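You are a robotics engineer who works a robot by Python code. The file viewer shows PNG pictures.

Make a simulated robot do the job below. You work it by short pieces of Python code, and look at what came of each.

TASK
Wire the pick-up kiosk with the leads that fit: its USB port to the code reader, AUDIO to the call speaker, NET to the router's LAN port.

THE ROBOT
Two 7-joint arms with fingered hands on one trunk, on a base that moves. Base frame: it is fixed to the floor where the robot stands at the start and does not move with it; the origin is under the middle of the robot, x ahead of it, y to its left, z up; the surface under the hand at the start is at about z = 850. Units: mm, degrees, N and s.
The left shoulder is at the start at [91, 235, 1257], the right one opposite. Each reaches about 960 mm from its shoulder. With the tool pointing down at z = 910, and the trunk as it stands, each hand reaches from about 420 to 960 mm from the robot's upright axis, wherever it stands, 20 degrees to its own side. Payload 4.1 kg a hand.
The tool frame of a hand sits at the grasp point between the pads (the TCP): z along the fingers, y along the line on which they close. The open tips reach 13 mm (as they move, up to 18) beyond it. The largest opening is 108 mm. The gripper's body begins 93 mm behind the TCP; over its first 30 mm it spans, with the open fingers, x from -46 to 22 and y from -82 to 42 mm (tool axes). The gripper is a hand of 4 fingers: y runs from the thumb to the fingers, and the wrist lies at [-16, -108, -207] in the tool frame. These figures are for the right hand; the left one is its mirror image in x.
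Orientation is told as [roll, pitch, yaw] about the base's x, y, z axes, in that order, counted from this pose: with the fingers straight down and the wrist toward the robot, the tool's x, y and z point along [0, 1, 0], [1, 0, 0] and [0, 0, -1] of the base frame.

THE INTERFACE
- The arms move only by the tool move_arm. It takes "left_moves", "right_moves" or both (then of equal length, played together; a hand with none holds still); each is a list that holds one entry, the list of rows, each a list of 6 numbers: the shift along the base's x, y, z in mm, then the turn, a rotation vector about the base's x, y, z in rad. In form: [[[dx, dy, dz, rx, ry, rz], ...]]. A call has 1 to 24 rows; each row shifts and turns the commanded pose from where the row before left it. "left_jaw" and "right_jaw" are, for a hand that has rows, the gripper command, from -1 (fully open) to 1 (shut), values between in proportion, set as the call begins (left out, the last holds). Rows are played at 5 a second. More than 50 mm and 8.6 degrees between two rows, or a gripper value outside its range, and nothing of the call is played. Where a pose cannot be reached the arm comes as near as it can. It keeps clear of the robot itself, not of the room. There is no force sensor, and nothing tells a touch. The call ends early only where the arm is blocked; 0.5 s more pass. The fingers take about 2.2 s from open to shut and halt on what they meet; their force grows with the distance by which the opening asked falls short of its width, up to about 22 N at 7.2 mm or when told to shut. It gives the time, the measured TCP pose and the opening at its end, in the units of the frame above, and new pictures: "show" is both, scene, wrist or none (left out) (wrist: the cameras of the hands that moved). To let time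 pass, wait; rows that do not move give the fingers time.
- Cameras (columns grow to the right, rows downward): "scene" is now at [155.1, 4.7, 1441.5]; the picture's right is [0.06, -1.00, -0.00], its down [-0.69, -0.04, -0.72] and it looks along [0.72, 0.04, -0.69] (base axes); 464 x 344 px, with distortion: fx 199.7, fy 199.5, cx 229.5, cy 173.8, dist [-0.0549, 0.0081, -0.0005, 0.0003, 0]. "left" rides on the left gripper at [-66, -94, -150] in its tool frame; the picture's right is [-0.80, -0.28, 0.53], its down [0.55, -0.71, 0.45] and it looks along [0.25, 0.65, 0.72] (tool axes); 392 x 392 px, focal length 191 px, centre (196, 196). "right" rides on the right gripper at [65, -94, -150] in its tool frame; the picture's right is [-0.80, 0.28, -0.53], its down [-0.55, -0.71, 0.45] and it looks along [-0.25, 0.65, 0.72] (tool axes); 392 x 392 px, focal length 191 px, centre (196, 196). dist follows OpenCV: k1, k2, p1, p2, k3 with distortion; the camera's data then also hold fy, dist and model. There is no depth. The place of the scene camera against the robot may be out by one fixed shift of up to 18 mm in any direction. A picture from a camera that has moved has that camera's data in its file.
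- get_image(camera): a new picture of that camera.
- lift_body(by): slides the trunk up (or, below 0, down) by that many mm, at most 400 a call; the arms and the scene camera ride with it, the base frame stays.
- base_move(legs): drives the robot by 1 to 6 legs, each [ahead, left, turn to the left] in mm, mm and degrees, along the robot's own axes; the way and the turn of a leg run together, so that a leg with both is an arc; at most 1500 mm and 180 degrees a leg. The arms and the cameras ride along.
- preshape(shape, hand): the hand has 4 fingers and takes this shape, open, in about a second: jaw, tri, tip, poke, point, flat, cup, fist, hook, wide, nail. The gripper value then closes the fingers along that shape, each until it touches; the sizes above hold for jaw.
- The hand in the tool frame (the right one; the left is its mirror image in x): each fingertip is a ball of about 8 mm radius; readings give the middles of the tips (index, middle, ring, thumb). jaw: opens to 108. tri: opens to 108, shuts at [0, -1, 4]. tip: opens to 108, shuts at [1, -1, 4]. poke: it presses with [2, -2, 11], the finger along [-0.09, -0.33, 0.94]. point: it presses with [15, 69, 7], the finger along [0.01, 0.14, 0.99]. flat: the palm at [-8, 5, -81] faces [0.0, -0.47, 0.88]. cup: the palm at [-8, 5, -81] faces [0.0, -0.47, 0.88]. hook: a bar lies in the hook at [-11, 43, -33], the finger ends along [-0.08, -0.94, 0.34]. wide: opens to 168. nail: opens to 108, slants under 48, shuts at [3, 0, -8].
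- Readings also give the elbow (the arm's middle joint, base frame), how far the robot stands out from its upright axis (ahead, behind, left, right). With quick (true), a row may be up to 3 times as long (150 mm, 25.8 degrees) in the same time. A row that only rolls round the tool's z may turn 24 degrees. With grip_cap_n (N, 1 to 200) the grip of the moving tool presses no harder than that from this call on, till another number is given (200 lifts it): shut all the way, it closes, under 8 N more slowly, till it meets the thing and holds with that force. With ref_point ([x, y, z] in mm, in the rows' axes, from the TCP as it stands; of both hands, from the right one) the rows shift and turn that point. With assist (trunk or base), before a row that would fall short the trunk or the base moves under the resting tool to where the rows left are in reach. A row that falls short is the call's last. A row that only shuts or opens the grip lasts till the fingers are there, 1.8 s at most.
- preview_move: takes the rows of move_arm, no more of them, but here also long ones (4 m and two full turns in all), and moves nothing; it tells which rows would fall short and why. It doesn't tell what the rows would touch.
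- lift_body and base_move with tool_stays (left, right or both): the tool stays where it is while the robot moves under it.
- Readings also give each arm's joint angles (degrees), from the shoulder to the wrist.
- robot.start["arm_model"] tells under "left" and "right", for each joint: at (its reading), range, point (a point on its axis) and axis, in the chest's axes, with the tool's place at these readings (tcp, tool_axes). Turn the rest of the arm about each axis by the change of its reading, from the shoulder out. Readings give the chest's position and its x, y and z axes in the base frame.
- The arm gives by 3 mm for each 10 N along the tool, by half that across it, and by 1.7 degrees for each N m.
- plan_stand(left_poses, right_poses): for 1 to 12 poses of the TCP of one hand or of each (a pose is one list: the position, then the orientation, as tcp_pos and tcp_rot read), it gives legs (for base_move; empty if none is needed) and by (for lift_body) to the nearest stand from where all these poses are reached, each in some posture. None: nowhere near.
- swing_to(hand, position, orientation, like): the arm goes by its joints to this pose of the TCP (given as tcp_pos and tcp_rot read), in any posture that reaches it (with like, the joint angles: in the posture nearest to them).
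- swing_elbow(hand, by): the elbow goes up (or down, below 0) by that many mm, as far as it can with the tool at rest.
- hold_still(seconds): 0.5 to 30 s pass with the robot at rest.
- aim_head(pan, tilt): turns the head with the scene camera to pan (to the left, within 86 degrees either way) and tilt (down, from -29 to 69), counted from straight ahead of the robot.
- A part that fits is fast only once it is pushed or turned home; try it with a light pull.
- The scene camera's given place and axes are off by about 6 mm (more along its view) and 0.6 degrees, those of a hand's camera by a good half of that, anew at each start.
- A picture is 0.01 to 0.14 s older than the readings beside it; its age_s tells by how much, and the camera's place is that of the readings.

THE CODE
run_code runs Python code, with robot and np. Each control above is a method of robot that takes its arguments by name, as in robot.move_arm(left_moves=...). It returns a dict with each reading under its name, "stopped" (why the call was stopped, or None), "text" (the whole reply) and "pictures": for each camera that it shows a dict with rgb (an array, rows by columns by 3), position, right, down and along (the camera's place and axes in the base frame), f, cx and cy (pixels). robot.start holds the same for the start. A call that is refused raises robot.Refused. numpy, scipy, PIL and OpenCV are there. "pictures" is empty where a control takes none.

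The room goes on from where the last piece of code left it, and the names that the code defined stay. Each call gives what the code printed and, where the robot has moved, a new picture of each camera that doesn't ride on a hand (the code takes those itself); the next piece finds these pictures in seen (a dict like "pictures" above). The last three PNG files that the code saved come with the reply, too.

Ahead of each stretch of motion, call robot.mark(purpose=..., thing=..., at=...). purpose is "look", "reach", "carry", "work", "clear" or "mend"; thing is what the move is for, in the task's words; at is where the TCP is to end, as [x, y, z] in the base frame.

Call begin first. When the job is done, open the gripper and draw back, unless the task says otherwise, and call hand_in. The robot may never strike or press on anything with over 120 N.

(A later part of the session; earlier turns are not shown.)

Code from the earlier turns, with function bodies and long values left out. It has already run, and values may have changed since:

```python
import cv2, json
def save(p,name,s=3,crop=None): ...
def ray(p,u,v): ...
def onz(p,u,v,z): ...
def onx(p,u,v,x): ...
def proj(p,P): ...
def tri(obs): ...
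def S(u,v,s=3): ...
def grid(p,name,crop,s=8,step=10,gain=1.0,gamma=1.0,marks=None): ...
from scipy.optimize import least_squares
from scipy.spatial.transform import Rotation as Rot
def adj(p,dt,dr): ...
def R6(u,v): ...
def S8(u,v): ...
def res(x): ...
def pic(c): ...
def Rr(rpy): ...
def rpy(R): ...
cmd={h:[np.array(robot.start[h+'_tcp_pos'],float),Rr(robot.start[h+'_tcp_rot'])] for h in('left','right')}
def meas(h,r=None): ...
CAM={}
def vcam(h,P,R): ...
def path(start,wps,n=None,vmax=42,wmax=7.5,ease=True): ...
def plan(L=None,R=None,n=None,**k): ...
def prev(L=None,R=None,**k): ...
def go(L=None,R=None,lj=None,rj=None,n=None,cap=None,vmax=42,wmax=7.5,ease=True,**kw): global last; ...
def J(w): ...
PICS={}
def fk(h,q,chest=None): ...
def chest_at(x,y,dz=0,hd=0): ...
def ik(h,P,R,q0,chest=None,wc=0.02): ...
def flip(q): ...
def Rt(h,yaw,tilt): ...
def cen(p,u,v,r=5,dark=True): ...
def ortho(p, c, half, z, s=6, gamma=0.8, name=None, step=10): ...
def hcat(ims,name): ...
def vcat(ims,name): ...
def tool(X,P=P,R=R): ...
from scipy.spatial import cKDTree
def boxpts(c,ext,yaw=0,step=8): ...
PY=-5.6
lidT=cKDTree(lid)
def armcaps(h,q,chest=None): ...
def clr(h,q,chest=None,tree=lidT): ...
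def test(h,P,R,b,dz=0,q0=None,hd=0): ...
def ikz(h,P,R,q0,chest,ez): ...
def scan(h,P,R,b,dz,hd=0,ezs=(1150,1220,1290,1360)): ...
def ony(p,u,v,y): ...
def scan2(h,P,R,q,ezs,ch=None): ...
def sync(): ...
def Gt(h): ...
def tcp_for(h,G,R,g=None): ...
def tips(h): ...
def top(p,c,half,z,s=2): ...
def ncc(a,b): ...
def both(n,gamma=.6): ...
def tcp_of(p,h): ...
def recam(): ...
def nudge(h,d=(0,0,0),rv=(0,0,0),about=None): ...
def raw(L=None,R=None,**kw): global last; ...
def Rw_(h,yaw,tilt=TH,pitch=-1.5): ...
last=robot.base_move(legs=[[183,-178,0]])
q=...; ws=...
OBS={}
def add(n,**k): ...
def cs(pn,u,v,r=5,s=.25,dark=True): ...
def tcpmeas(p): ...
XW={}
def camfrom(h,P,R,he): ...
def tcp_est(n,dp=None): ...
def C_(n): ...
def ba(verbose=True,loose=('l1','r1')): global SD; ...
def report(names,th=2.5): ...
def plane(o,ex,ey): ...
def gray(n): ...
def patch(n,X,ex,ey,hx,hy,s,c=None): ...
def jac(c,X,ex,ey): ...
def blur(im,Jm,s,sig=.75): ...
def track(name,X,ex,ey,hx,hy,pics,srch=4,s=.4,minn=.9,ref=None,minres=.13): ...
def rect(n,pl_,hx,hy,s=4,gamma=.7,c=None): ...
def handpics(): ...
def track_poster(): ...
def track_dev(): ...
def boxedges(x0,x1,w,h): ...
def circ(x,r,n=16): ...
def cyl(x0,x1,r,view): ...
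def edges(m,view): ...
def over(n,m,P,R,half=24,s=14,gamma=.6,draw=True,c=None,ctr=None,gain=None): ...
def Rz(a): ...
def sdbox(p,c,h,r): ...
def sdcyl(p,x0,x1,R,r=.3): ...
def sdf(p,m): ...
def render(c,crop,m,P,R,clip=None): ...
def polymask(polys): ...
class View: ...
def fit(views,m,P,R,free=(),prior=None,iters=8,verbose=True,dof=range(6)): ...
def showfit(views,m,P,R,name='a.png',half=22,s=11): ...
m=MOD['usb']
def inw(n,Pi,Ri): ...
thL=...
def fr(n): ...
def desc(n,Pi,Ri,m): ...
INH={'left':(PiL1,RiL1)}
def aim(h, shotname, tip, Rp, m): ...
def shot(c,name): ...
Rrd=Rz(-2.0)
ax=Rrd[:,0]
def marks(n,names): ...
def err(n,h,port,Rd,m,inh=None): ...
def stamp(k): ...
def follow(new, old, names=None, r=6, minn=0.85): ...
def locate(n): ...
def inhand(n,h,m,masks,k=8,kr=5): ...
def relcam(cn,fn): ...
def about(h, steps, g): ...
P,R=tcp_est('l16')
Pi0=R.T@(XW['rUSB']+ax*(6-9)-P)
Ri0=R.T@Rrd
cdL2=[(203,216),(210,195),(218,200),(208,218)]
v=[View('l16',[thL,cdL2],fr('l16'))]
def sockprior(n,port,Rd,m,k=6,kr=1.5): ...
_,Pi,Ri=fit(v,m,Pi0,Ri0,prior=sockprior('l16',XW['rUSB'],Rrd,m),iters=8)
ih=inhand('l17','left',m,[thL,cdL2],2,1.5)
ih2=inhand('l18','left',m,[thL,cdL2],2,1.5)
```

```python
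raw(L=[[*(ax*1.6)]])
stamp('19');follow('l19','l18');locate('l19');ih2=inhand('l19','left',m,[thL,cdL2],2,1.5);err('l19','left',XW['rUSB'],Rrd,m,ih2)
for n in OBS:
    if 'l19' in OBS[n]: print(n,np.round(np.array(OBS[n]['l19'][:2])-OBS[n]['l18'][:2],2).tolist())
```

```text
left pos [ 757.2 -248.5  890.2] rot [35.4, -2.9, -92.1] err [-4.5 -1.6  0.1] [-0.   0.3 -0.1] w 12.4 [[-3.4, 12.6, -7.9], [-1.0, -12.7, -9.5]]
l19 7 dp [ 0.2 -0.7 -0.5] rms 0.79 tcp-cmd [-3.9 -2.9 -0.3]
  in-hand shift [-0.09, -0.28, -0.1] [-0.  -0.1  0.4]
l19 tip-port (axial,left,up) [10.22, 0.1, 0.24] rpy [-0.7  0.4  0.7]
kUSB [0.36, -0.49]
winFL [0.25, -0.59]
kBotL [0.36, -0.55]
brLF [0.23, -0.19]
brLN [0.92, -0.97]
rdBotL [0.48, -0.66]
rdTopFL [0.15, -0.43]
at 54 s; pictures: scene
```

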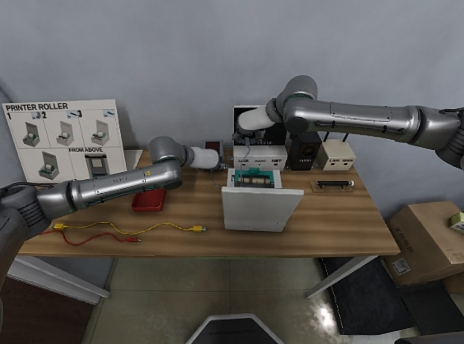

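```python
raw(L=[[*(ax*1.2)]])
stamp('20');follow('l20','l19');locate('l20');ih2=inhand('l20','left',m,[thL,cdL2],2,1.5);e=err('l20','left',XW['rUSB'],Rrd,m,ih2)
print([np.round(np.array(OBS[n]['l20'][:2])-OBS[n]['l19'][:2],2).tolist() for n in OBS if 'l20' in OBS[n]])
lag=-(tcp_est('l20')[0]-cmd['left'][0]-[.3,0,0])@ax;print('lag',lag)
if e[0]<10.9:
    robot.mark(purpose='work',thing='light pull on the USB plug',at=[756,-250,890])
    raw(L=[[*(-ax*(lag+1.3)/2)]]*2)
    stamp('21');follow('l21','l20');locate('l21');ih3=inhand('l21','left',m,[thL,cdL2],2,1.5);e=err('l21','left',XW['rUSB'],Rrd,m,ih3)
    print([np.round(np.array(OBS[n]['l21'][:2])-OBS[n]['l20'][:2],2).tolist() for n in OBS if 'l21' in OBS[n]])
```

```text
left pos [ 757.7 -248.2  890.1] rot [35.5, -2.9, -92.0] err [-5.2 -1.3  0. ] [-0.   0.2 -0. ] w 12.4 [[-3.9, 13.1, -7.6], [-1.0, -12.7, -9.5]]
l20 7 dp [ 0.4 -0.8 -0.5] rms 0.8 tcp-cmd [-4.4 -2.6 -0.4]
  in-hand shift [-0.01, -0.23, -0.09] [ 0.5 -0.7 -0.4]
l20 tip-port (axial,left,up) [11.0, 0.35, 0.25] rpy [-0.2 -0.3 -0. ]
[[0.24, -0.83], [0.05, -0.79], [-0.06, -0.42], [0.04, -0.78], [-0.35, -0.25], [0.19, -0.54], [0.21, -0.65]]
lag 4.573976516569499
at 55 s; pictures: scene
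```

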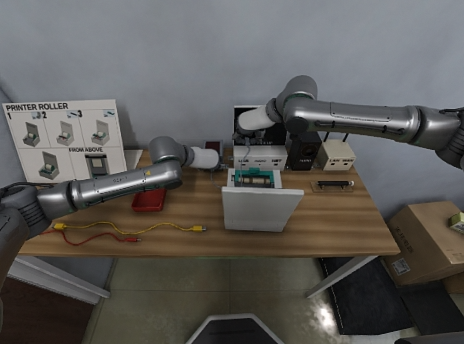

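```python
hcat([grid(PICS[n],None,(180,208,215,245),12,5,gain=2.6,gamma=.9) for n in('l16','l17','l18','l20')],'a.png')
def shift(a,b,box):
    x0,y0,x1,y1=box;A=cv2.resize(gray(a)[y0:y1,x0:x1],None,fx=10,fy=10,interpolation=cv2.INTER_CUBIC);B=cv2.resize(gray(b)[y0-3:y1+3,x0-3:x1+3],None,fx=10,fy=10,interpolation=cv2.INTER_CUBIC)
    R_=cv2.matchTemplate(B,A,cv2.TM_CCOEFF_NORMED);j,i=np.unravel_index(R_.argmax(),R_.shape);return ((i-30)/10,(j-30)/10,round(float(R_.max()),2))
for a,b in(('l16','l17'),('l17','l18'),('l18','l19'),('l19','l20')):
    print(a,b,'plug',shift(a,b,(190,217,201,232)),'thumb',shift(a,b,(178,236,196,262)),'IP',shift(a,b,(196,255,214,282)),'kUSB',shift(a,b,(169,163,178,175)),'bracket',shift(a,b,(214,284,242,322)),'top',shift(a,b,(126,300,150,328)))
```

```text
l16 l17 plug (np.float64(-0.1), np.float64(-1.4), 0.89) thumb (np.float64(-0.1), np.float64(-0.4), 0.98) IP (np.float64(0.0), np.float64(-0.2), 0.97) kUSB (np.float64(0.5), np.float64(-2.1), 0.98) bracket (np.float64(1.2), np.float64(-1.0), 0.96) top (np.float64(0.7), np.float64(-0.8), 1.0)
l17 l18 plug (np.float64(0.2), np.float64(0.0), 0.95) thumb (np.float64(0.0), np.float64(0.0), 0.99) IP (np.float64(-0.1), np.float64(-0.3), 0.97) kUSB (np.float64(0.3), np.float64(-1.9), 0.96) bracket (np.float64(1.1), np.float64(-0.9), 0.98) top (np.float64(0.1), np.float64(-0.7), 1.0)
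l18 l19 plug (np.float64(0.2), np.float64(-0.1), 0.96) thumb (np.float64(0.0), np.float64(0.0), 0.99) IP (np.float64(0.0), np.float64(-0.1), 0.98) kUSB (np.float64(0.3), np.float64(-0.5), 0.99) bracket (np.float64(0.5), np.float64(-0.5), 0.97) top (np.float64(0.2), np.float64(-0.4), 1.0)
l19 l20 plug (np.float64(0.8), np.float64(-0.3), 0.96) thumb (np.float64(0.0), np.float64(-0.2), 0.98) IP (np.float64(-0.1), np.float64(-0.3), 0.97) kUSB (np.float64(0.2), np.float64(-0.8), 0.85) bracket (np.float64(-0.1), np.float64(-0.7), 0.96) top (np.float64(0.0), np.float64(-0.6), 1.0)
at 55 s; pictures: a.png
```

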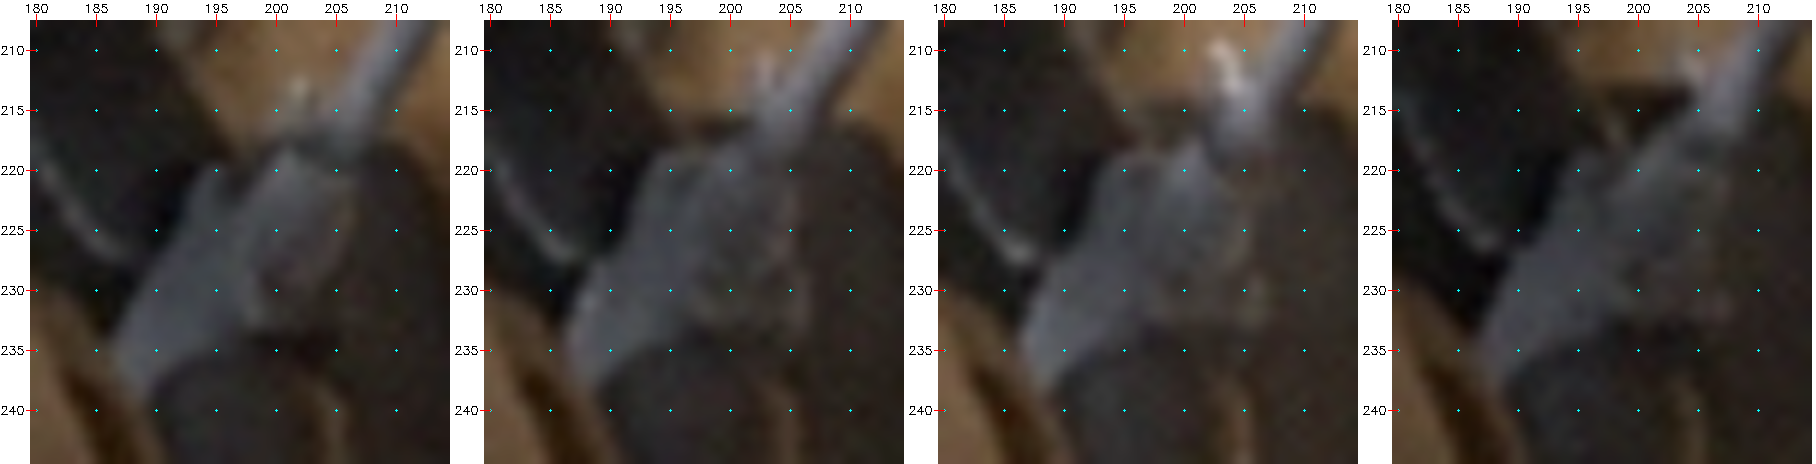

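```python
robot.mark(purpose='work',thing='light pull on the USB plug',at=[756,-250,890])
raw(L=[[*(-ax*3.6)]]*2)
stamp('21');follow('l21','l20');locate('l21');ih3=inhand('l21','left',m,[thL,cdL2],2,1.5);e=err('l21','left',XW['rUSB'],Rrd,m,ih3)
for a,b in(('l20','l21'),('l18','l21')):
    print(a,b,'plug',shift(a,b,(190,217,201,232)),'thumb',shift(a,b,(178,236,196,262)),'kUSB',shift(a,b,(169,163,178,175)),'bracket',shift(a,b,(214,284,242,322)),'top',shift(a,b,(126,300,150,328)))
hcat([grid(PICS[n],None,(180,208,215,245),12,5,gain=2.6,gamma=.9) for n in('l18','l20','l21')],'a.png');
```

```text
left pos [ 755.2 -248.7  889.3] rot [35.7, -3.0, -92.0] err [-0.5 -2.  -0.8] [-0.1  0.   0. ] w 10.6 [[-1.8, 14.0, -7.9], [-0.9, -12.0, -8.9]]
l21 7 dp [ 0.4 -0.   0. ] rms 0.78 tcp-cmd [ 0.1 -2.1 -0.9]
  in-hand shift [0.41, -0.37, 0.42] [ 0.4 -1.6 -1.1]
l21 tip-port (axial,left,up) [8.62, 0.81, 0.47] rpy [-0.3 -1.4 -0.7]
l20 l21 plug (np.float64(-0.3), np.float64(0.8), 0.95) thumb (np.float64(0.0), np.float64(-0.1), 0.98) kUSB (np.float64(-1.1), np.float64(1.3), 0.96) bracket (np.float64(-1.7), np.float64(0.0), 0.96) top (np.float64(-0.5), np.float64(0.0), 1.0)
l18 l21 plug (np.float64(0.5), np.float64(0.7), 0.94) thumb (np.float64(0.0), np.float64(-0.4), 0.98) kUSB (np.float64(-0.5), np.float64(0.1), 0.95) bracket (np.float64(-1.1), np.float64(-1.0), 0.97) top (np.float64(-0.3), np.float64(-1.0), 1.0)
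at 57 s; pictures: scene, a.png
```

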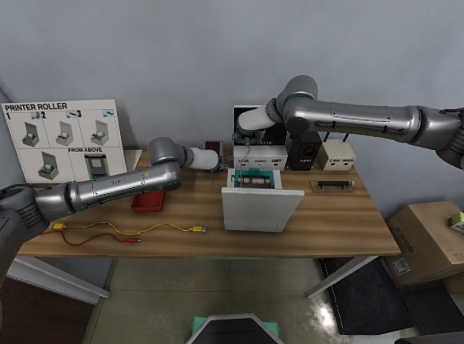

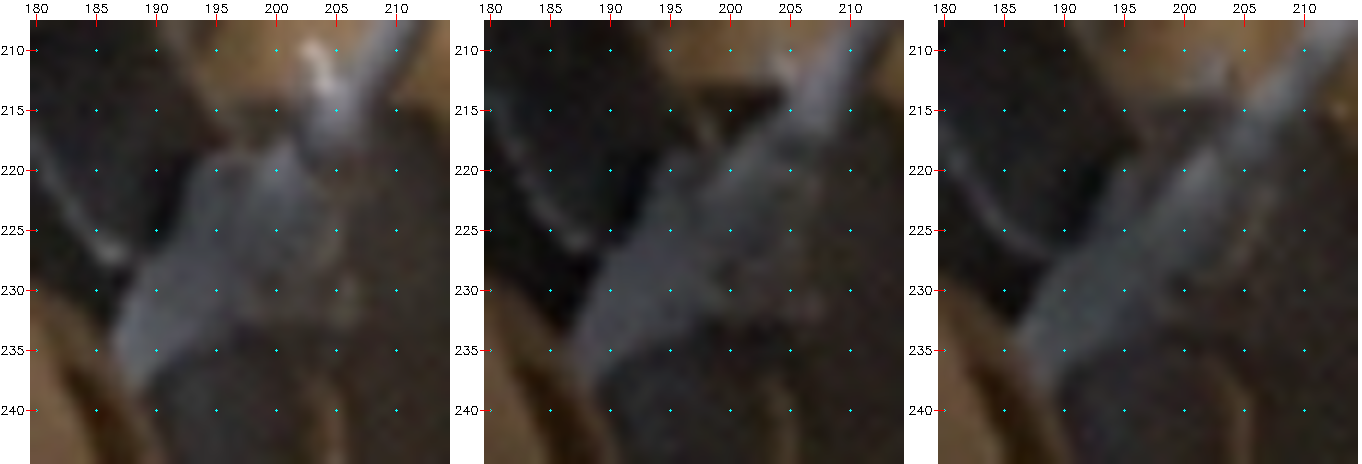

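```python
raw(L=[[*(-ax*1.5)]])
stamp('22');follow('l22','l21');locate('l22');ih3=inhand('l22','left',m,[thL,cdL2],2,1.5);e=err('l22','left',XW['rUSB'],Rrd,m,ih3)
for a,b in(('l21','l22'),):
    print(a,b,'plug',shift(a,b,(190,217,201,232)),'thumb',shift(a,b,(178,236,196,262)),'kUSB',shift(a,b,(169,163,178,175)),'bracket',shift(a,b,(214,284,242,322)),'top',shift(a,b,(126,300,150,328)))
```

```text
left pos [ 754.8 -249.   888.9] rot [35.7, -3.0, -92.0] err [ 0.6 -2.4 -1.2] [-0.1  0.   0. ] w 10.7 [[-2.2, 13.9, -7.6], [-1.8, -11.7, -8.7]]
l22 7 dp [0.3 0.1 0. ] rms 0.81 tcp-cmd [ 1.1 -2.3 -1.3]
  in-hand shift [-0.08, -0.48, 0.6] [ 0.1 -1.4 -1.2]
l22 tip-port (axial,left,up) [7.67, 0.48, 0.27] rpy [-0.6 -1.1 -0.7]
l21 l22 plug (np.float64(-0.4), np.float64(0.3), 0.97) thumb (np.float64(0.0), np.float64(-0.1), 0.98) kUSB (np.float64(-0.3), np.float64(0.3), 0.98) bracket (np.float64(-0.4), np.float64(0.5), 0.97) top (np.float64(-0.4), np.float64(0.2), 1.0)
at 57 s; pictures: scene
```

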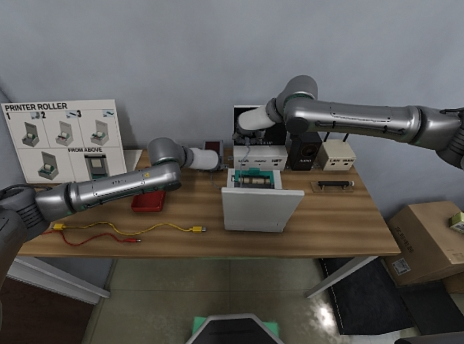

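```python
robot.mark(purpose='clear',thing='USB plug in the code reader',at=[715,-205,975])
raw(L=[[*(ax*1.0)],[0,0,0],[0,0,0],[0,0,0]],left_jaw=J(34))
P,R=cmd['left']
go(L=[(P-R[:,2]*28,R),([715,-205,975],Rw_('left',-90,20,0))],vmax=28)
stamp('23');l=PICS['l23'];r=PICS['r23']
hcat([cv2.resize(l['rgb'],None,fx=2,fy=2),cv2.resize(r['rgb'],None,fx=2,fy=2)],'a.png')
follow('r23','r11');locate('r23')
Pseat=XW['rUSB'];hcat([over('l23',m,Pseat,Rrd,22,12),over('l23',m,Pseat,Rrd,22,12,draw=False),over('r23',m,Pseat,Rrd,22,12,draw=False)],'b.png');
```

```text
left pos [ 754.8 -247.   890.2] rot [35.7, -3.0, -92.0] err [-0.4 -0.4  0.1] [-0.1  0.   0. ] w 34.0 [[-1.1, 24.4, -6.8], [1.3, -25.2, -9.2]]
left n 5 pos [ 713.9 -206.2  974.7] rot [20.0, 0.1, -89.9] err [-1.1 -1.2 -0.3] [0.1 0.  0.1] w 34.0
r23 19 dp [0.3 0.4 0.2] rms 0.65 tcp-cmd [ 2.  -2.2 -0.1]
at 61 s; pictures: scene, a.png, b.png
```

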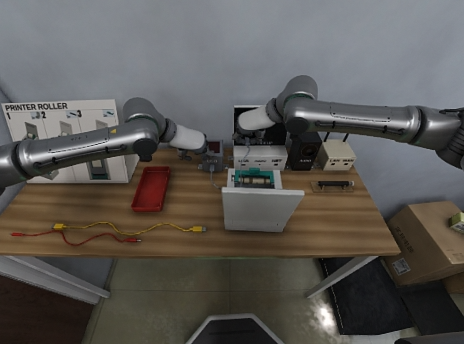

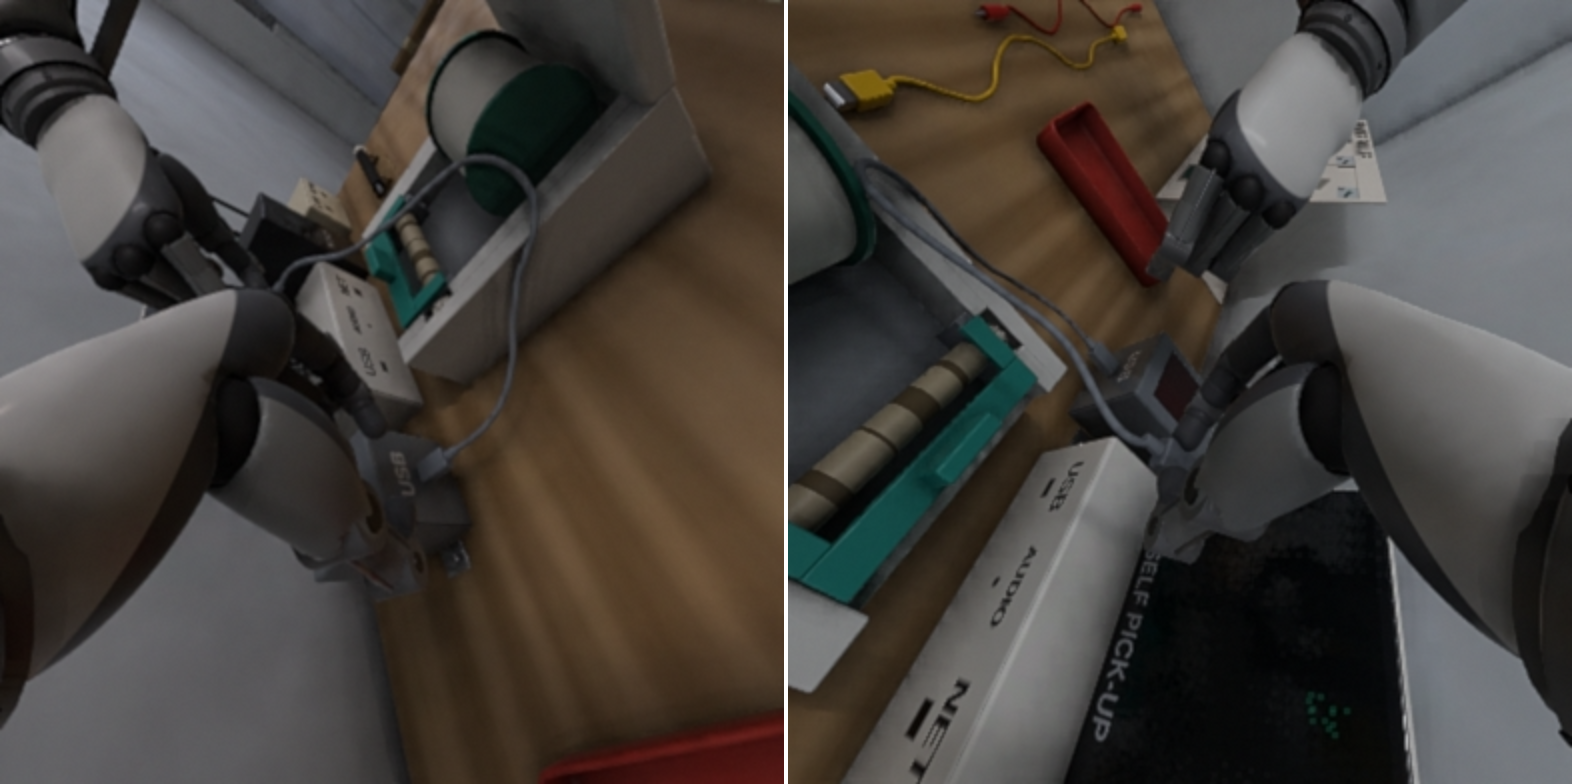

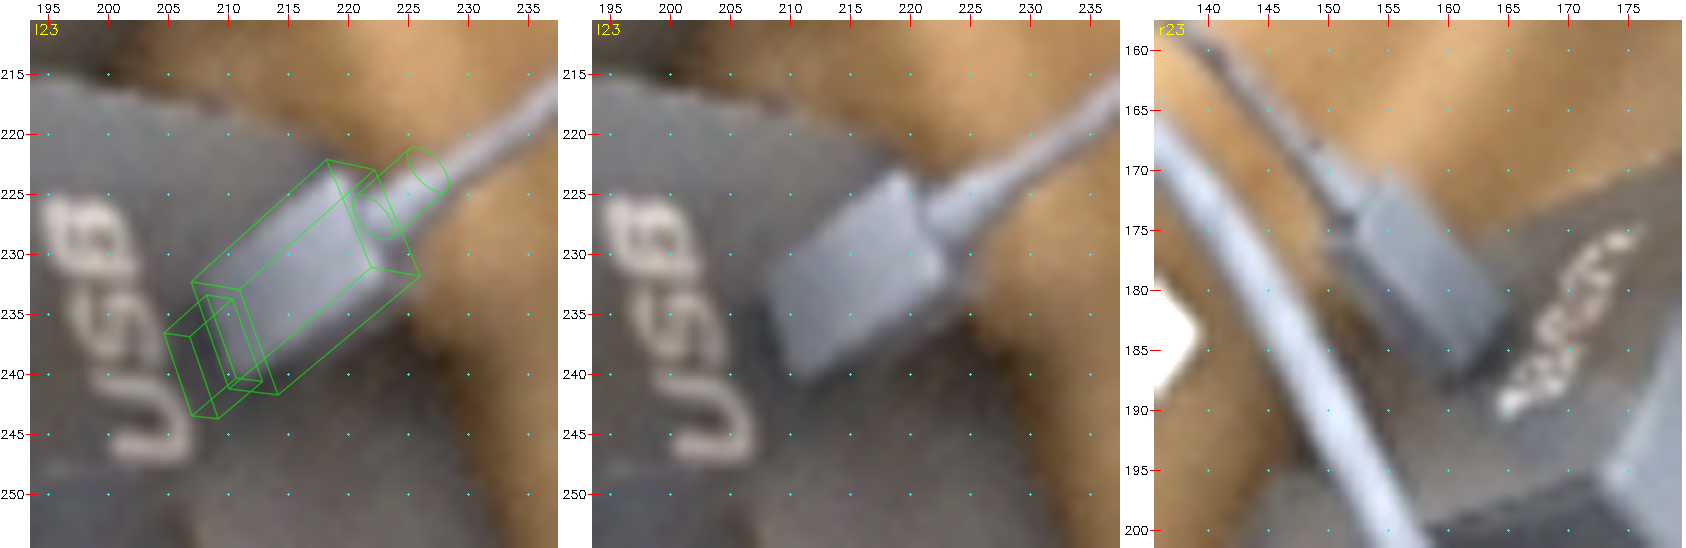

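```python
robot.mark(purpose='reach',thing='fingertip pinch for the next plug',at=[715,-205,975])
last=robot.preshape(shape='tip',hand='left');print(last['left_fingertips'])
raw(L=[[0,0,0]]*2,left_jaw=J(24));print(last['left_fingertips'],last['time'])
stamp('24');l=PICS['l24'];r=PICS['r24']
follow('r24','r23');locate('r24')
hcat([grid(r,None,(160,40,290,170),6,gamma=.6),grid(PICS['r23'],None,(160,40,290,170),6,gamma=.6)],'a.png')
hcat([grid(l,None,(150,170,260,330),5,gamma=.6),grid(l,None,(170,0,360,200),4,gamma=.7)],'b.png');
```

```text
[[0.1, 60.0, 2.8], [9.2, -4.1, -51.7], [26.9, -7.0, -59.7], [6.8, -60.0, 1.7]]
left pos [ 714.3 -207.   973.4] rot [20.0, 0.1, -89.9] err [-0.7 -2.  -1.6] [0.1 0.  0.1] w 23.8 [[-0.2, 18.5, 4.2], [1.3, -20.5, 2.5]]
[[-0.2, 18.5, 4.2], [10.3, -4.7, -51.5], [27.0, -8.0, -58.9], [1.3, -20.5, 2.5]] 65.3
r24 17 dp [0.4 0.4 0.1] rms 1.0 tcp-cmd [ 2.  -2.1 -0.2]
at 65 s; pictures: scene, a.png, b.png
```

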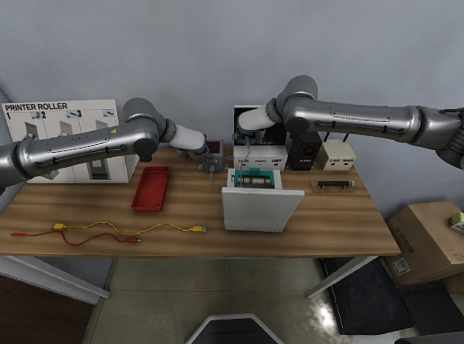

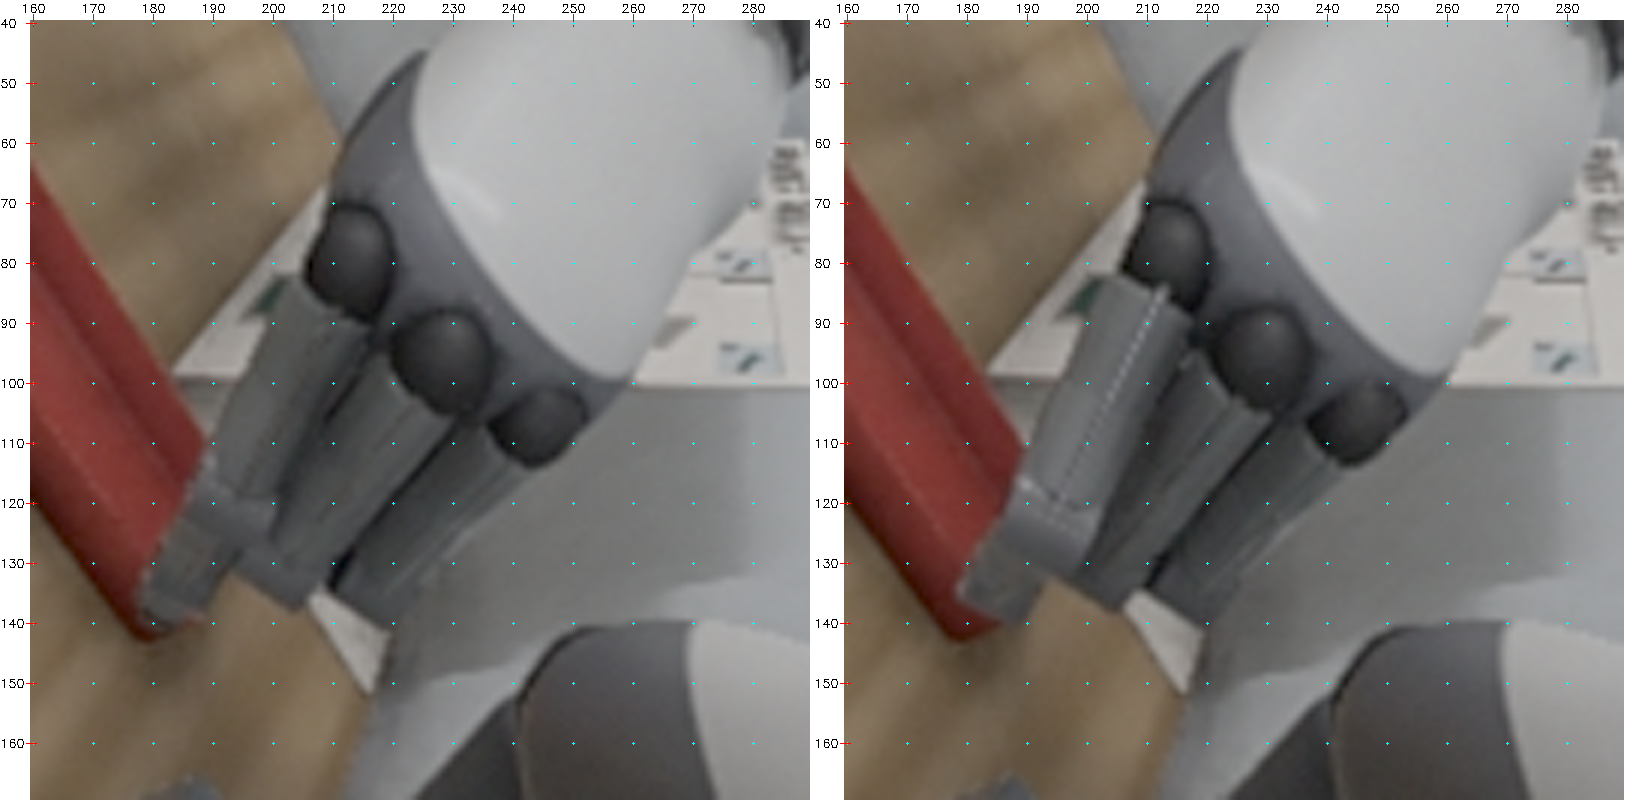

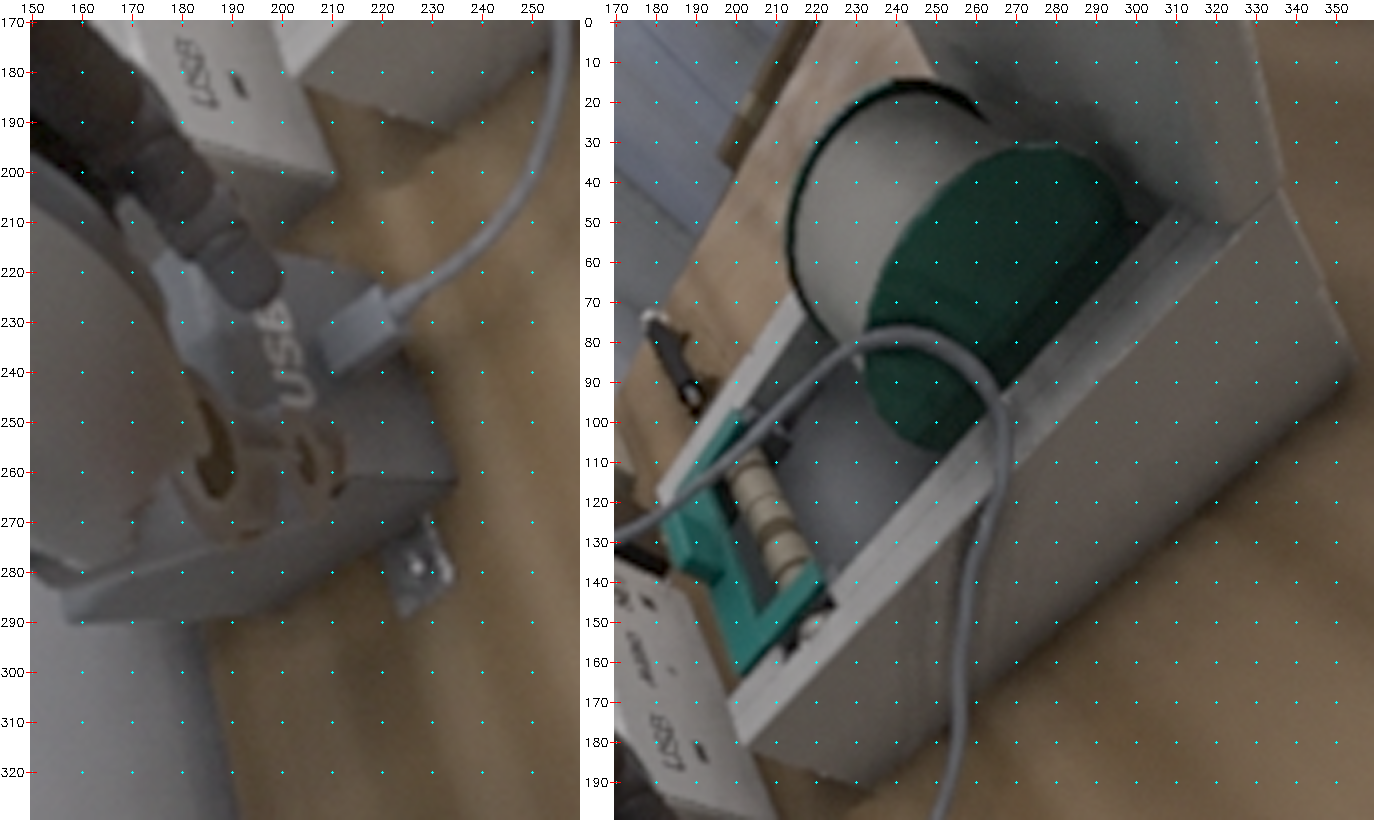

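```python
Rp_=Rz(PY);ap=Rp_[:,1];xp=Rp_[:,0]
def ring_(c,r,n=400):
    a=np.linspace(0,2*np.pi,n);return c+r*(np.outer(np.cos(a),xp)+np.outer(np.sin(a),[0,0,1]))
ptsL={'l24':[(272,30.3),(295,40),(245,49.5),(233,75),(234,95),(248,107),(257,36)],'k0':[(78,259.5),(62,273),(50,287),(42,299)]}
ptsR={'l24':[(243,14),(212.5,52),(220,28),(218,76),(260,21)],'k0':[(119.5,286),(113,303),(102,320),(90,332)]}
def f(x):
    r=[]
    for pts_,off in((ptsL,0),(ptsR,-x[4])):
        for n,ps_ in pts_.items():
            uv=proj(C_(n),ring_(x[:3]+off*ap,x[3],1500));r+=[np.linalg.norm(uv-p,axis=1).min() for p in ps_]
    return np.array(r)
s=least_squares(f,[575,-340,930,50,85],diff_step=2e-3);print(s.x,s.fun)
roll=s.x
print('lever',tri([(C_('k0'),136.3,238),(C_('k1'),58,153.7),(C_('r11'),78,243)]),tri([(C_('k0'),123.3,229),(C_('k1'),32,135),(C_('r11'),103.5,211.5)]))
print('green',tri([(C_('k0'),151,250),(C_('k1'),93.5,185.7),(C_('r11'),29,302.5)]),tri([(C_('k0'),105.5,217.5),(C_('r10'),35,267.5),(C_('r11'),124,189.5)]))
c=C_('r1');print('stand',[onz(c,*u,853).round().tolist() for u in((171,287),(230,324.5),(183,263),(238,305))],'roller',tri([(c,186,277.5),(C_('k1'),176,264)]),tri([(c,236.5,310.5),(C_('k1'),235,301),(C_('l24'),179,74)]))
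# right camera housing seen from the left camera
print('cam housing',tri([(relcam('l9','r9'),103,20),(relcam('l23','r23'),55,0)])[0])
grid(PICS['r1'],'a.png',(140,220,290,340),7,gamma=.6);grid(PICS['l9'],'b.png',(60,0,140,90),8,gamma=.6,marks=proj(relcam('l9','r9'),[CAM['right'][0]]));
```

```text
[ 566.3 -340.   927.1   40.5   91. ] [0.6 0.7 0.3 0.3 0.3 0.6 1.7 0.4 1.2 0.9 0.4 1.3 1.4 0.4 0.7 0.6 0.2 0.8
 1.  0.6]
lever (array([ 688.7, -415.1,  947.8]), [0.5, 0.8, 1.3]) (array([ 691.2, -381.8,  948.8]), [0.4, 0.4, 0.7])
green (array([ 692.8, -461.4,  919.1]), [0.4, 0.3, 0.7]) (array([ 702.2, -335.9,  929.9]), [1.8, 1.9, 0.3])
stand [[651.0, -618.0, 853.0], [641.0, -768.0, 853.0], [702.0, -625.0, 853.0], [683.0, -782.0, 853.0]] roller (array([ 671.2, -630. ,  875.7]), [0.0, 0.0]) (array([ 662.3, -759.9,  876.2]), [1.1, 2.3, 3.0])
cam housing [  86.3   58.  -155.8]
at 65 s; pictures: a.png, b.png
```

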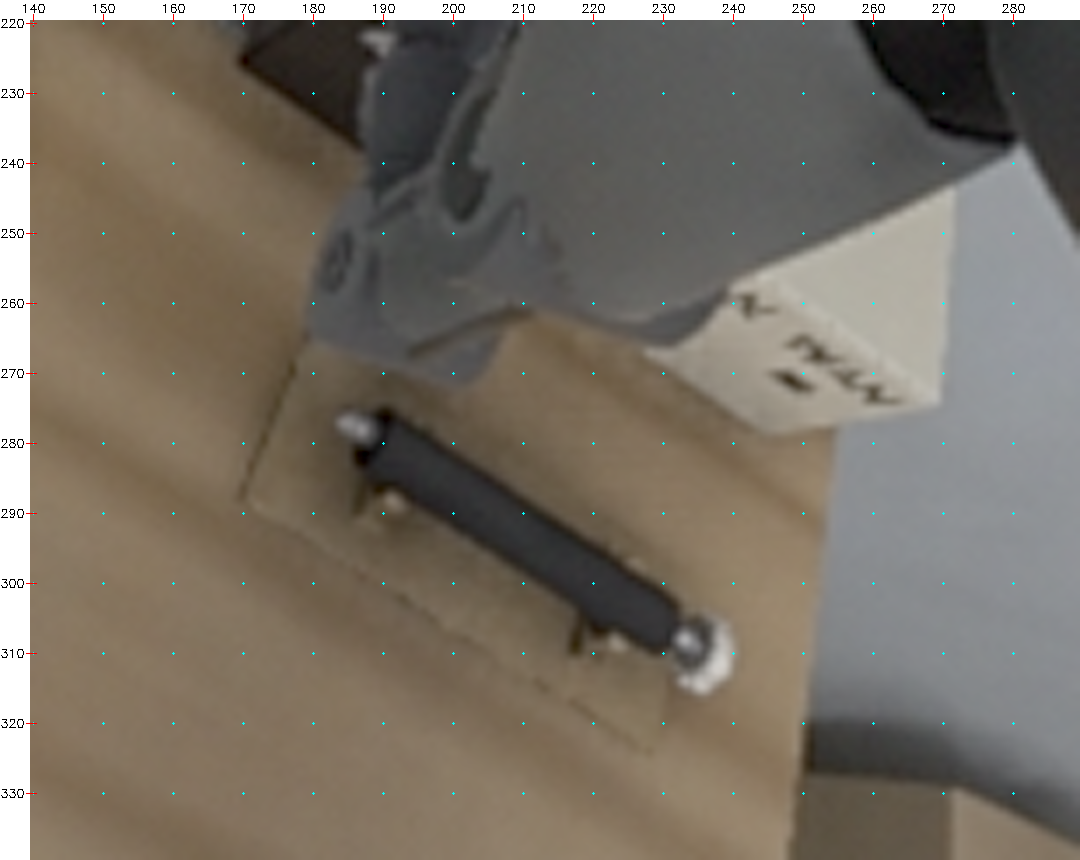

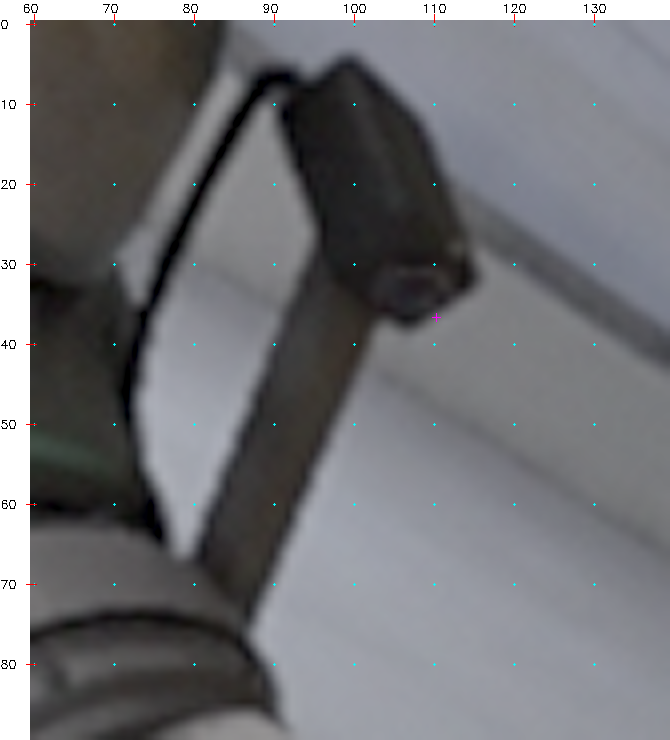

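```python
body=boxpts([716.8,-309.4,0],[(-200,0),(-180,0),(853,923)],PY,6)
rollp=np.concatenate([ring_(roll[:3]-t*ap,41,40) for t in np.linspace(0,91,14)])
lever=boxpts([691.2,-381.8,0],[(-10,0),(-34,0),(920,949)],PY,4)
prT=cKDTree(np.r_[body,rollp,lever])
qR=np.array(last['right_joint angles']);print(qR,last['right_elbow'])
for yaw in(0,10):
  for tilt in(17,22):
    R=Rw_('right',yaw,tilt);P=np.array([692,-562,853.])
    scan2('right',P.tolist(),R,qR,(1100,1170,1240,1310))
    print('   cam',P+R@CAM['right'][0],prT.query(P+R@CAM['right'][0])[0].round())
ws=[([748,-440,1005],Rw_('right',58,20)),([735,-520,985],Rw_('right',25,20)),([705,-550,925],Rw_('right',8,20)),([692,-562,865],Rw_('right',5,20))]
q=qR
for P,R in ws:
    q,e,mg=ik('right',np.array(P,float),R,q);print(q.round(),round(e),round(mg),clr('right',q),clr('right',q,tree=prT)[3:],fk('right',q)[2][3],'cord span',np.linalg.norm(np.array(P)+R@[24,0,-18]-[732,-250,890]).round())
prev(R=ws);
```

```text
[ 68.9  55.  -70.6 112.7  71.8 -42.5 -18. ] [484.0, -766.7, 1224.4]
right [692.0, -562.0, 853.0] [ 402. -803. 1100.] e0 m28 c-2/-2 | [ 437. -803. 1170.] e0 m27 c11/15 | [ 473. -780. 1240.] e0 m27 c26/28 | [ 509. -728. 1310.] e0 m12 c43/36
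Traceback (most recent call last):
  File "code69", line 11, in <module>
    print('   cam',P+R@CAM['right'][0],prT.query(P+R@CAM['right'][0])[0].round())
                                       ^^^^^^^^^^^^^^^^^^^^^^^^^^^^^^^^^^^^^^^
AttributeError: 'float' object has no attribute 'round'
at 65 s; pictures: none, as the robot has not moved
```

```python
for P in([692,-562,853.],[700,-575,853.]):
 for yaw in(0,12,25):
  for tilt in(10,20):
    R=Rw_('right',yaw,tilt);P=np.array(P);print(yaw,tilt,'cam',P+R@CAM['right'][0],round(prT.query(P+R@CAM['right'][0])[0]),end=' ')
    scan2('right',P.tolist(),R,qR,(1100,1180,1260))
```

```text
0 10 cam [ 593.8 -471.9  987.5] 49 right [692.0, -562.0, 853.0] [ 384. -817. 1100.] e0 m27 c18/17 | [ 424. -818. 1180.] e0 m27 c34/38 | [ 466. -790. 1260.] e0 m27 c53/52
0 20 cam [ 594.3 -449.5  969.8] 23 right [692.0, -562.0, 853.0] [ 409. -796. 1100.] e0 m28 c-10/-10 | [ 450. -793. 1180.] e0 m27 c5/8 | [ 491. -759. 1260.] e0 m27 c21/22
12 10 cam [ 577.2 -494.3  987.5] 66 right [692.0, -562.0, 853.0] [ 367. -830. 1100.] e0 m27 c37/37 | [ 407. -833. 1180.] e0 m27 c56/60 | [ 450. -806. 1260.] e0 m28 c78/73
12 20 cam [ 573.  -472.2  969.8] 40 right [692.0, -562.0, 853.0] [ 389. -814. 1100.] e0 m27 c10/11 | [ 431. -812. 1180.] e0 m26 c28/31 | [ 474. -780. 1260.] e0 m27 c47/40
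25 10 cam [ 564.9 -521.8  987.5] 79 right [692.0, -562.0, 853.0] [ 351. -839. 1100.] e0 m27 c58/56 | [ 390. -845. 1180.] e0 m28 c78/81 | [ 435. -820. 1260.] e0 m30 c105/97
25 20 cam [ 555.9 -501.3  969.8] 54 right [692.0, -562.0, 853.0] [ 367. -830. 1100.] e0 m27 c34/36 | [ 409. -831. 1180.] e0 m27 c54/57 | [ 456. -801. 1260.] e0 m27 c77/62
0 10 cam [ 601.8 -484.9  987.5] 62 right [700.0, -575.0, 853.0] [ 379. -821. 1100.] e0 m29 c30/29 | [ 418. -823. 1180.] e0 m28 c47/49 | [ 460. -796. 1260.] e0 m28 c66/67
0 20 cam [ 602.3 -462.5  969.8] 36 right [700.0, -575.0, 853.0] [ 404. -801. 1100.] e0 m30 c4/2 | [ 444. -799. 1180.] e0 m29 c18/21 | [ 485. -767. 1260.] e0 m28 c34/37
12 10 cam [ 585.2 -507.3  987.5] 71 right [700.0, -575.0, 853.0] [ 362. -832. 1100.] e0 m29 c50/48 | [ 401. -837. 1180.] e0 m28 c68/71 | [ 445. -812. 1260.] e0 m30 c91/88
12 20 cam [ 581.  -485.2  969.8] 48 right [700.0, -575.0, 853.0] [ 383. -818. 1100.] e0 m28 c22/23 | [ 425. -818. 1180.] e0 m28 c40/44 | [ 468. -787. 1260.] e0 m28 c59/55
25 10 cam [ 572.9 -534.8  987.5] 87 right [700.0, -575.0, 853.0] [ 348. -841. 1100.] e0 m29 c69/67 | [ 386. -848. 1180.] e0 m29 c90/92 | [ 430. -825. 1260.] e0 m32 c118/113
25 20 cam [ 563.9 -514.3  969.8] 61 right [700.0, -575.0, 853.0] [ 362. -833. 1100.] e0 m28 c45/46 | [ 403. -835. 1180.] e0 m28 c66/70 | [ 449. -807. 1260.] e0 m28 c90/77
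at 65 s; pictures: none, as the robot has not moved
```

```python
robot.mark(purpose='carry',thing='USB plug to the desk for a longer grip',at=[698,-568,853])
ws=[([752,-450,1000],Rw_('right',58,22)),([742,-540,965],Rw_('right',25,22))]
q=qR
for P,R in ws:
    q,e,mg=ik('right',np.array(P,float),R,q);print(q.round(),round(e),round(mg),clr('right',q),clr('right',q,tree=prT)[3:],fk('right',q)[2][3],'cord span',np.linalg.norm(np.array(P)+R@[24,0,-18]-[732,-250,890]).round())
    print([ (np.array(P)+R@np.array(v)).round().tolist() for v in([8,47,-43],[-39.5,18,-33],[-42,38,-87],[-20,46,-87],[20,42,-87])])
```

```text
[ 58.  58. -65. 118.  45. -55.  16.] 0 26 [226, 48, 39, 116, 142, 60] [148, 125, 135] [ 448.2 -796.8 1184.2] cord span 219.0
[[756.0, -399.0, 1038.0], [781.0, -449.0, 1046.0], [776.0, -423.0, 1097.0], [763.0, -406.0, 1089.0], [730.0, -389.0, 1074.0]]
[ 57.  62. -73. 120.  28. -69.  51.] 0 24 [239, 30, 26, 86, 135, 63] [133, 116, 103] [ 429.3 -816.6 1190.6] cord span 276.0
[[774.0, -499.0, 1003.0], [767.0, -555.0, 1011.0], [777.0, -531.0, 1062.0], [776.0, -509.0, 1054.0], [757.0, -477.0, 1039.0]]
at 65 s; pictures: none, as the robot has not moved
```

```python
KY=-2.6
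kio=np.r_[boxpts([764.7,-334,0],[(0,110),(-196,0),(853,935)],KY,5),np.concatenate([boxpts([821+t*40,-338,0],[(0,8),(-196,0),(937+t*148,938+t*148)],KY,6) for t in np.linspace(0,1,25)])]
spk=boxpts([757,-563,0],[(0,85),(-72,0),(853,1001)],-2,5);rdr=boxpts([770,-213,0],[(0,100),(-78,0),(853,935)],-2,5)
rtr=boxpts([754,-685,0],[(0,90),(-115,0),(853,935)],-2,5);rol=boxpts([671,-625,0],[(-10,10),(-140,0),(853,886)],-4,5)
OBST=dict(kiosk=cKDTree(kio),speaker=cKDTree(spk),reader=cKDTree(rdr),router=cKDTree(rtr),roller=cKDTree(rol),printer=prT,lid=lidT)
HP={'nail':[([2,14,-8],8),([5,28,-20],10),([8,37.5,-43.5],10),([1,-14,-9],8),([0,-40,-22],13),([0,-42,-53],17)],
    'tip':[([0,15,4],8),([3,22,-14],10),([7,30,-40],10),([0,-16,3],8),([0,-30,-18],13),([0,-38,-48],17)]}
HC=[([-32,18,-41],8),([-13,18,-36],8),([-25,18,-41],8),([-30,0,-45],9),([-33,32,-87],12),([-10,36,-86],12),([13,30,-87],12),([0,-35,-80],20),([65,-94,-150],4),([70,-105,-165],14)]
def hclr(h,P,R,shape):
    s=1 if h=='right' else -1;pts_=HP[shape]+HC;X=np.array([P+R@(np.array(p)*[s,1,1]) for p,r_ in pts_]);rr=np.array([r_ for p,r_ in pts_]);out={}
    for k,T in OBST.items():
        d=T.query(X)[0]-rr;out[k]=(round(d.min()),int(d.argmin()))
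    return out
def check(h,ws,shape,every=1,show=25):
    rows=path(cmd[h],ws);P,R=cmd[h];q=np.array(last[h+'_joint angles'])
    for i,r_ in enumerate(rows):
        P=P+r_[:3];R=Rot.from_rotvec(r_[3:]).as_matrix()@R;q,e,mg=ik(h,P,R,q)
        if i%every==0 or i==len(rows)-1:print(i,P.round(),'e',round(e),'m',round(mg),'lid',min(clr(h,q)[:3]),'ez',fk(h,q)[2][3].round(),{k:v for k,v in hclr(h,P,R,shape).items() if v[0]<show})
ws=[([750,-465,1005],Rw_('right',68,22)),([728,-552,975],Rw_('right',42,22)),([706,-568,915],Rw_('right',24,22)),([698,-568,865],Rw_('right',15,22))]
check('right',ws,'nail')
```

```text
0 [ 750. -394. 1010.] e 0 m 30 lid 77 ez [ 471. -775. 1200.] {}
1 [ 750. -430. 1008.] e 0 m 28 lid 69 ez [ 450. -795. 1185.] {}
2 [ 750. -462. 1005.] e 0 m 26 lid 65 ez [ 433. -810. 1179.] {}
3 [ 748. -492. 1001.] e 0 m 25 lid 62 ez [ 418. -823. 1176.] {}
4 [ 741. -520.  993.] e 0 m 23 lid 60 ez [ 402. -835. 1176.] {}
5 [ 733. -542.  983.] e 0 m 22 lid 58 ez [ 391. -844. 1178.] {}
6 [ 726. -555.  971.] e 0 m 21 lid 53 ez [ 387. -847. 1179.] {'speaker': (15, 6)}
7 [ 716. -563.  949.] e 0 m 21 lid 48 ez [ 386. -845. 1173.] {'speaker': (11, 6)}
8 [ 707. -568.  921.] e 0 m 22 lid 39 ez [ 389. -839. 1158.] {'kiosk': (23, 1), 'speaker': (17, 10)}
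9 [ 701. -568.  885.] e 0 m 24 lid 25 ez [ 395. -827. 1136.] {'kiosk': (18, 2), 'speaker': (18, 10)}
10 [ 698. -568.  865.] e 0 m 26 lid 19 ez [ 397. -820. 1125.] {'kiosk': (19, 2), 'speaker': (19, 10)}
at 65 s; pictures: none, as the robot has not moved
```

```python
go(R=ws[:2],vmax=36)
print(last['right_elbow'],clr('right',last['right_joint angles']))
stamp('25');l=PICS['l25'];r=PICS['r25']
hcat([cv2.resize(l['rgb'],None,fx=2,fy=2),cv2.resize(r['rgb'],None,fx=2,fy=2)],'a.png');
```

```text
right n 8 pos [ 728.4 -554.3  975.9] rot [-22.1, -1.3, 41.9] err [ 0.4 -2.3  0.9] [-0.2  0.1 -0.1] w 11.4
[386.5, -850.4, 1183.8] [258, 59, 55, 113, 137, 60]
at 68 s; pictures: scene, a.png
```

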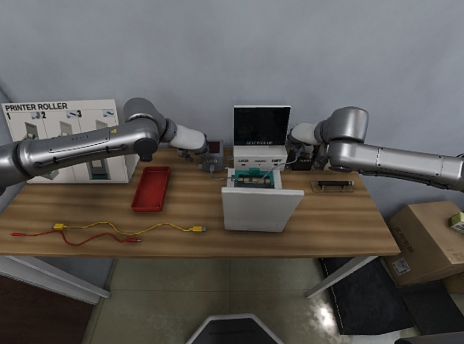

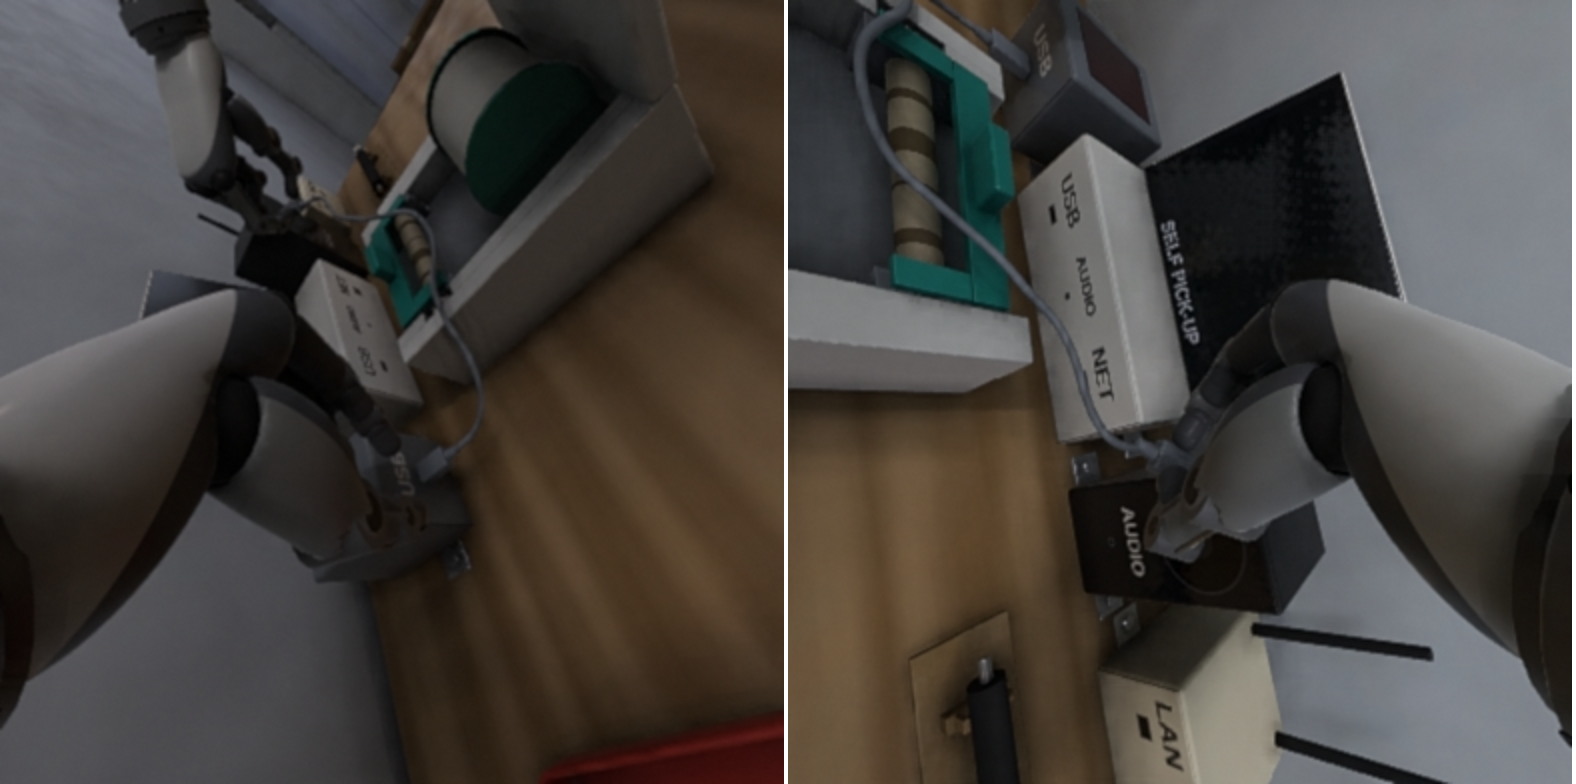

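```python
r25=PICS['r25']
add('kUSB',r25=cs('r25',132.3,106.8,6));add('kAUD',r25=cs('r25',139.3,147.8,3));locate('r25')
track_dev();ba(False);track_dev();ba()
nm=[k for k in XW if not k.startswith('po')]
grid(r25,'a.png',(105,55,285,240),6,gamma=.7,marks=marks('r25',nm))
grid(r25,'b.png',(130,230,280,392),7,gamma=.55)
print(XW['kUSB'],XW['kAUD'],XW['kNET'],XW['rUSB'])
```

```text
r25 2 dp [-0.2  0.4  0.1] rms 0.08 tcp-cmd [-0.2 -1.3  0.7]
kLabU 21; kLabA 20; kLabN 18; 5; winNL 14; winNR 22; winFL 11; winFR 5; prFarLL 23; prFarLR 20; prFarRR 3; prFarRL 21; scr 4; scr 4; scr 18; scr 3; kLabU 21; kLabA 20; kLabN 18; 5; winNL 14; winNR 22; winFL 11; winFR 5; prFarLL 23; prFarLR 20; prFarRR 3; prFarRL 21; scr 4; scr 4; scr 19; scr 3; cost 262.0 dof 960
left [-0.88, 2.7, 1.85] [-0.01, 0.09, 0.02] sd [0.64, 0.61, 1.1] [0.1, 0.08, 0.1]
right [-2.9, 0.49, 1.15] [0.27, 0.41, -0.05] sd [0.57, 0.56, 1.05] [0.07, 0.07, 0.09]
[ 763.1 -369.8  889.9] [ 760.5 -431.4  889.8] [ 758.2 -493.6  889. ] [ 768.1 -251.9  890.2]
at 68 s; pictures: a.png, b.png
```

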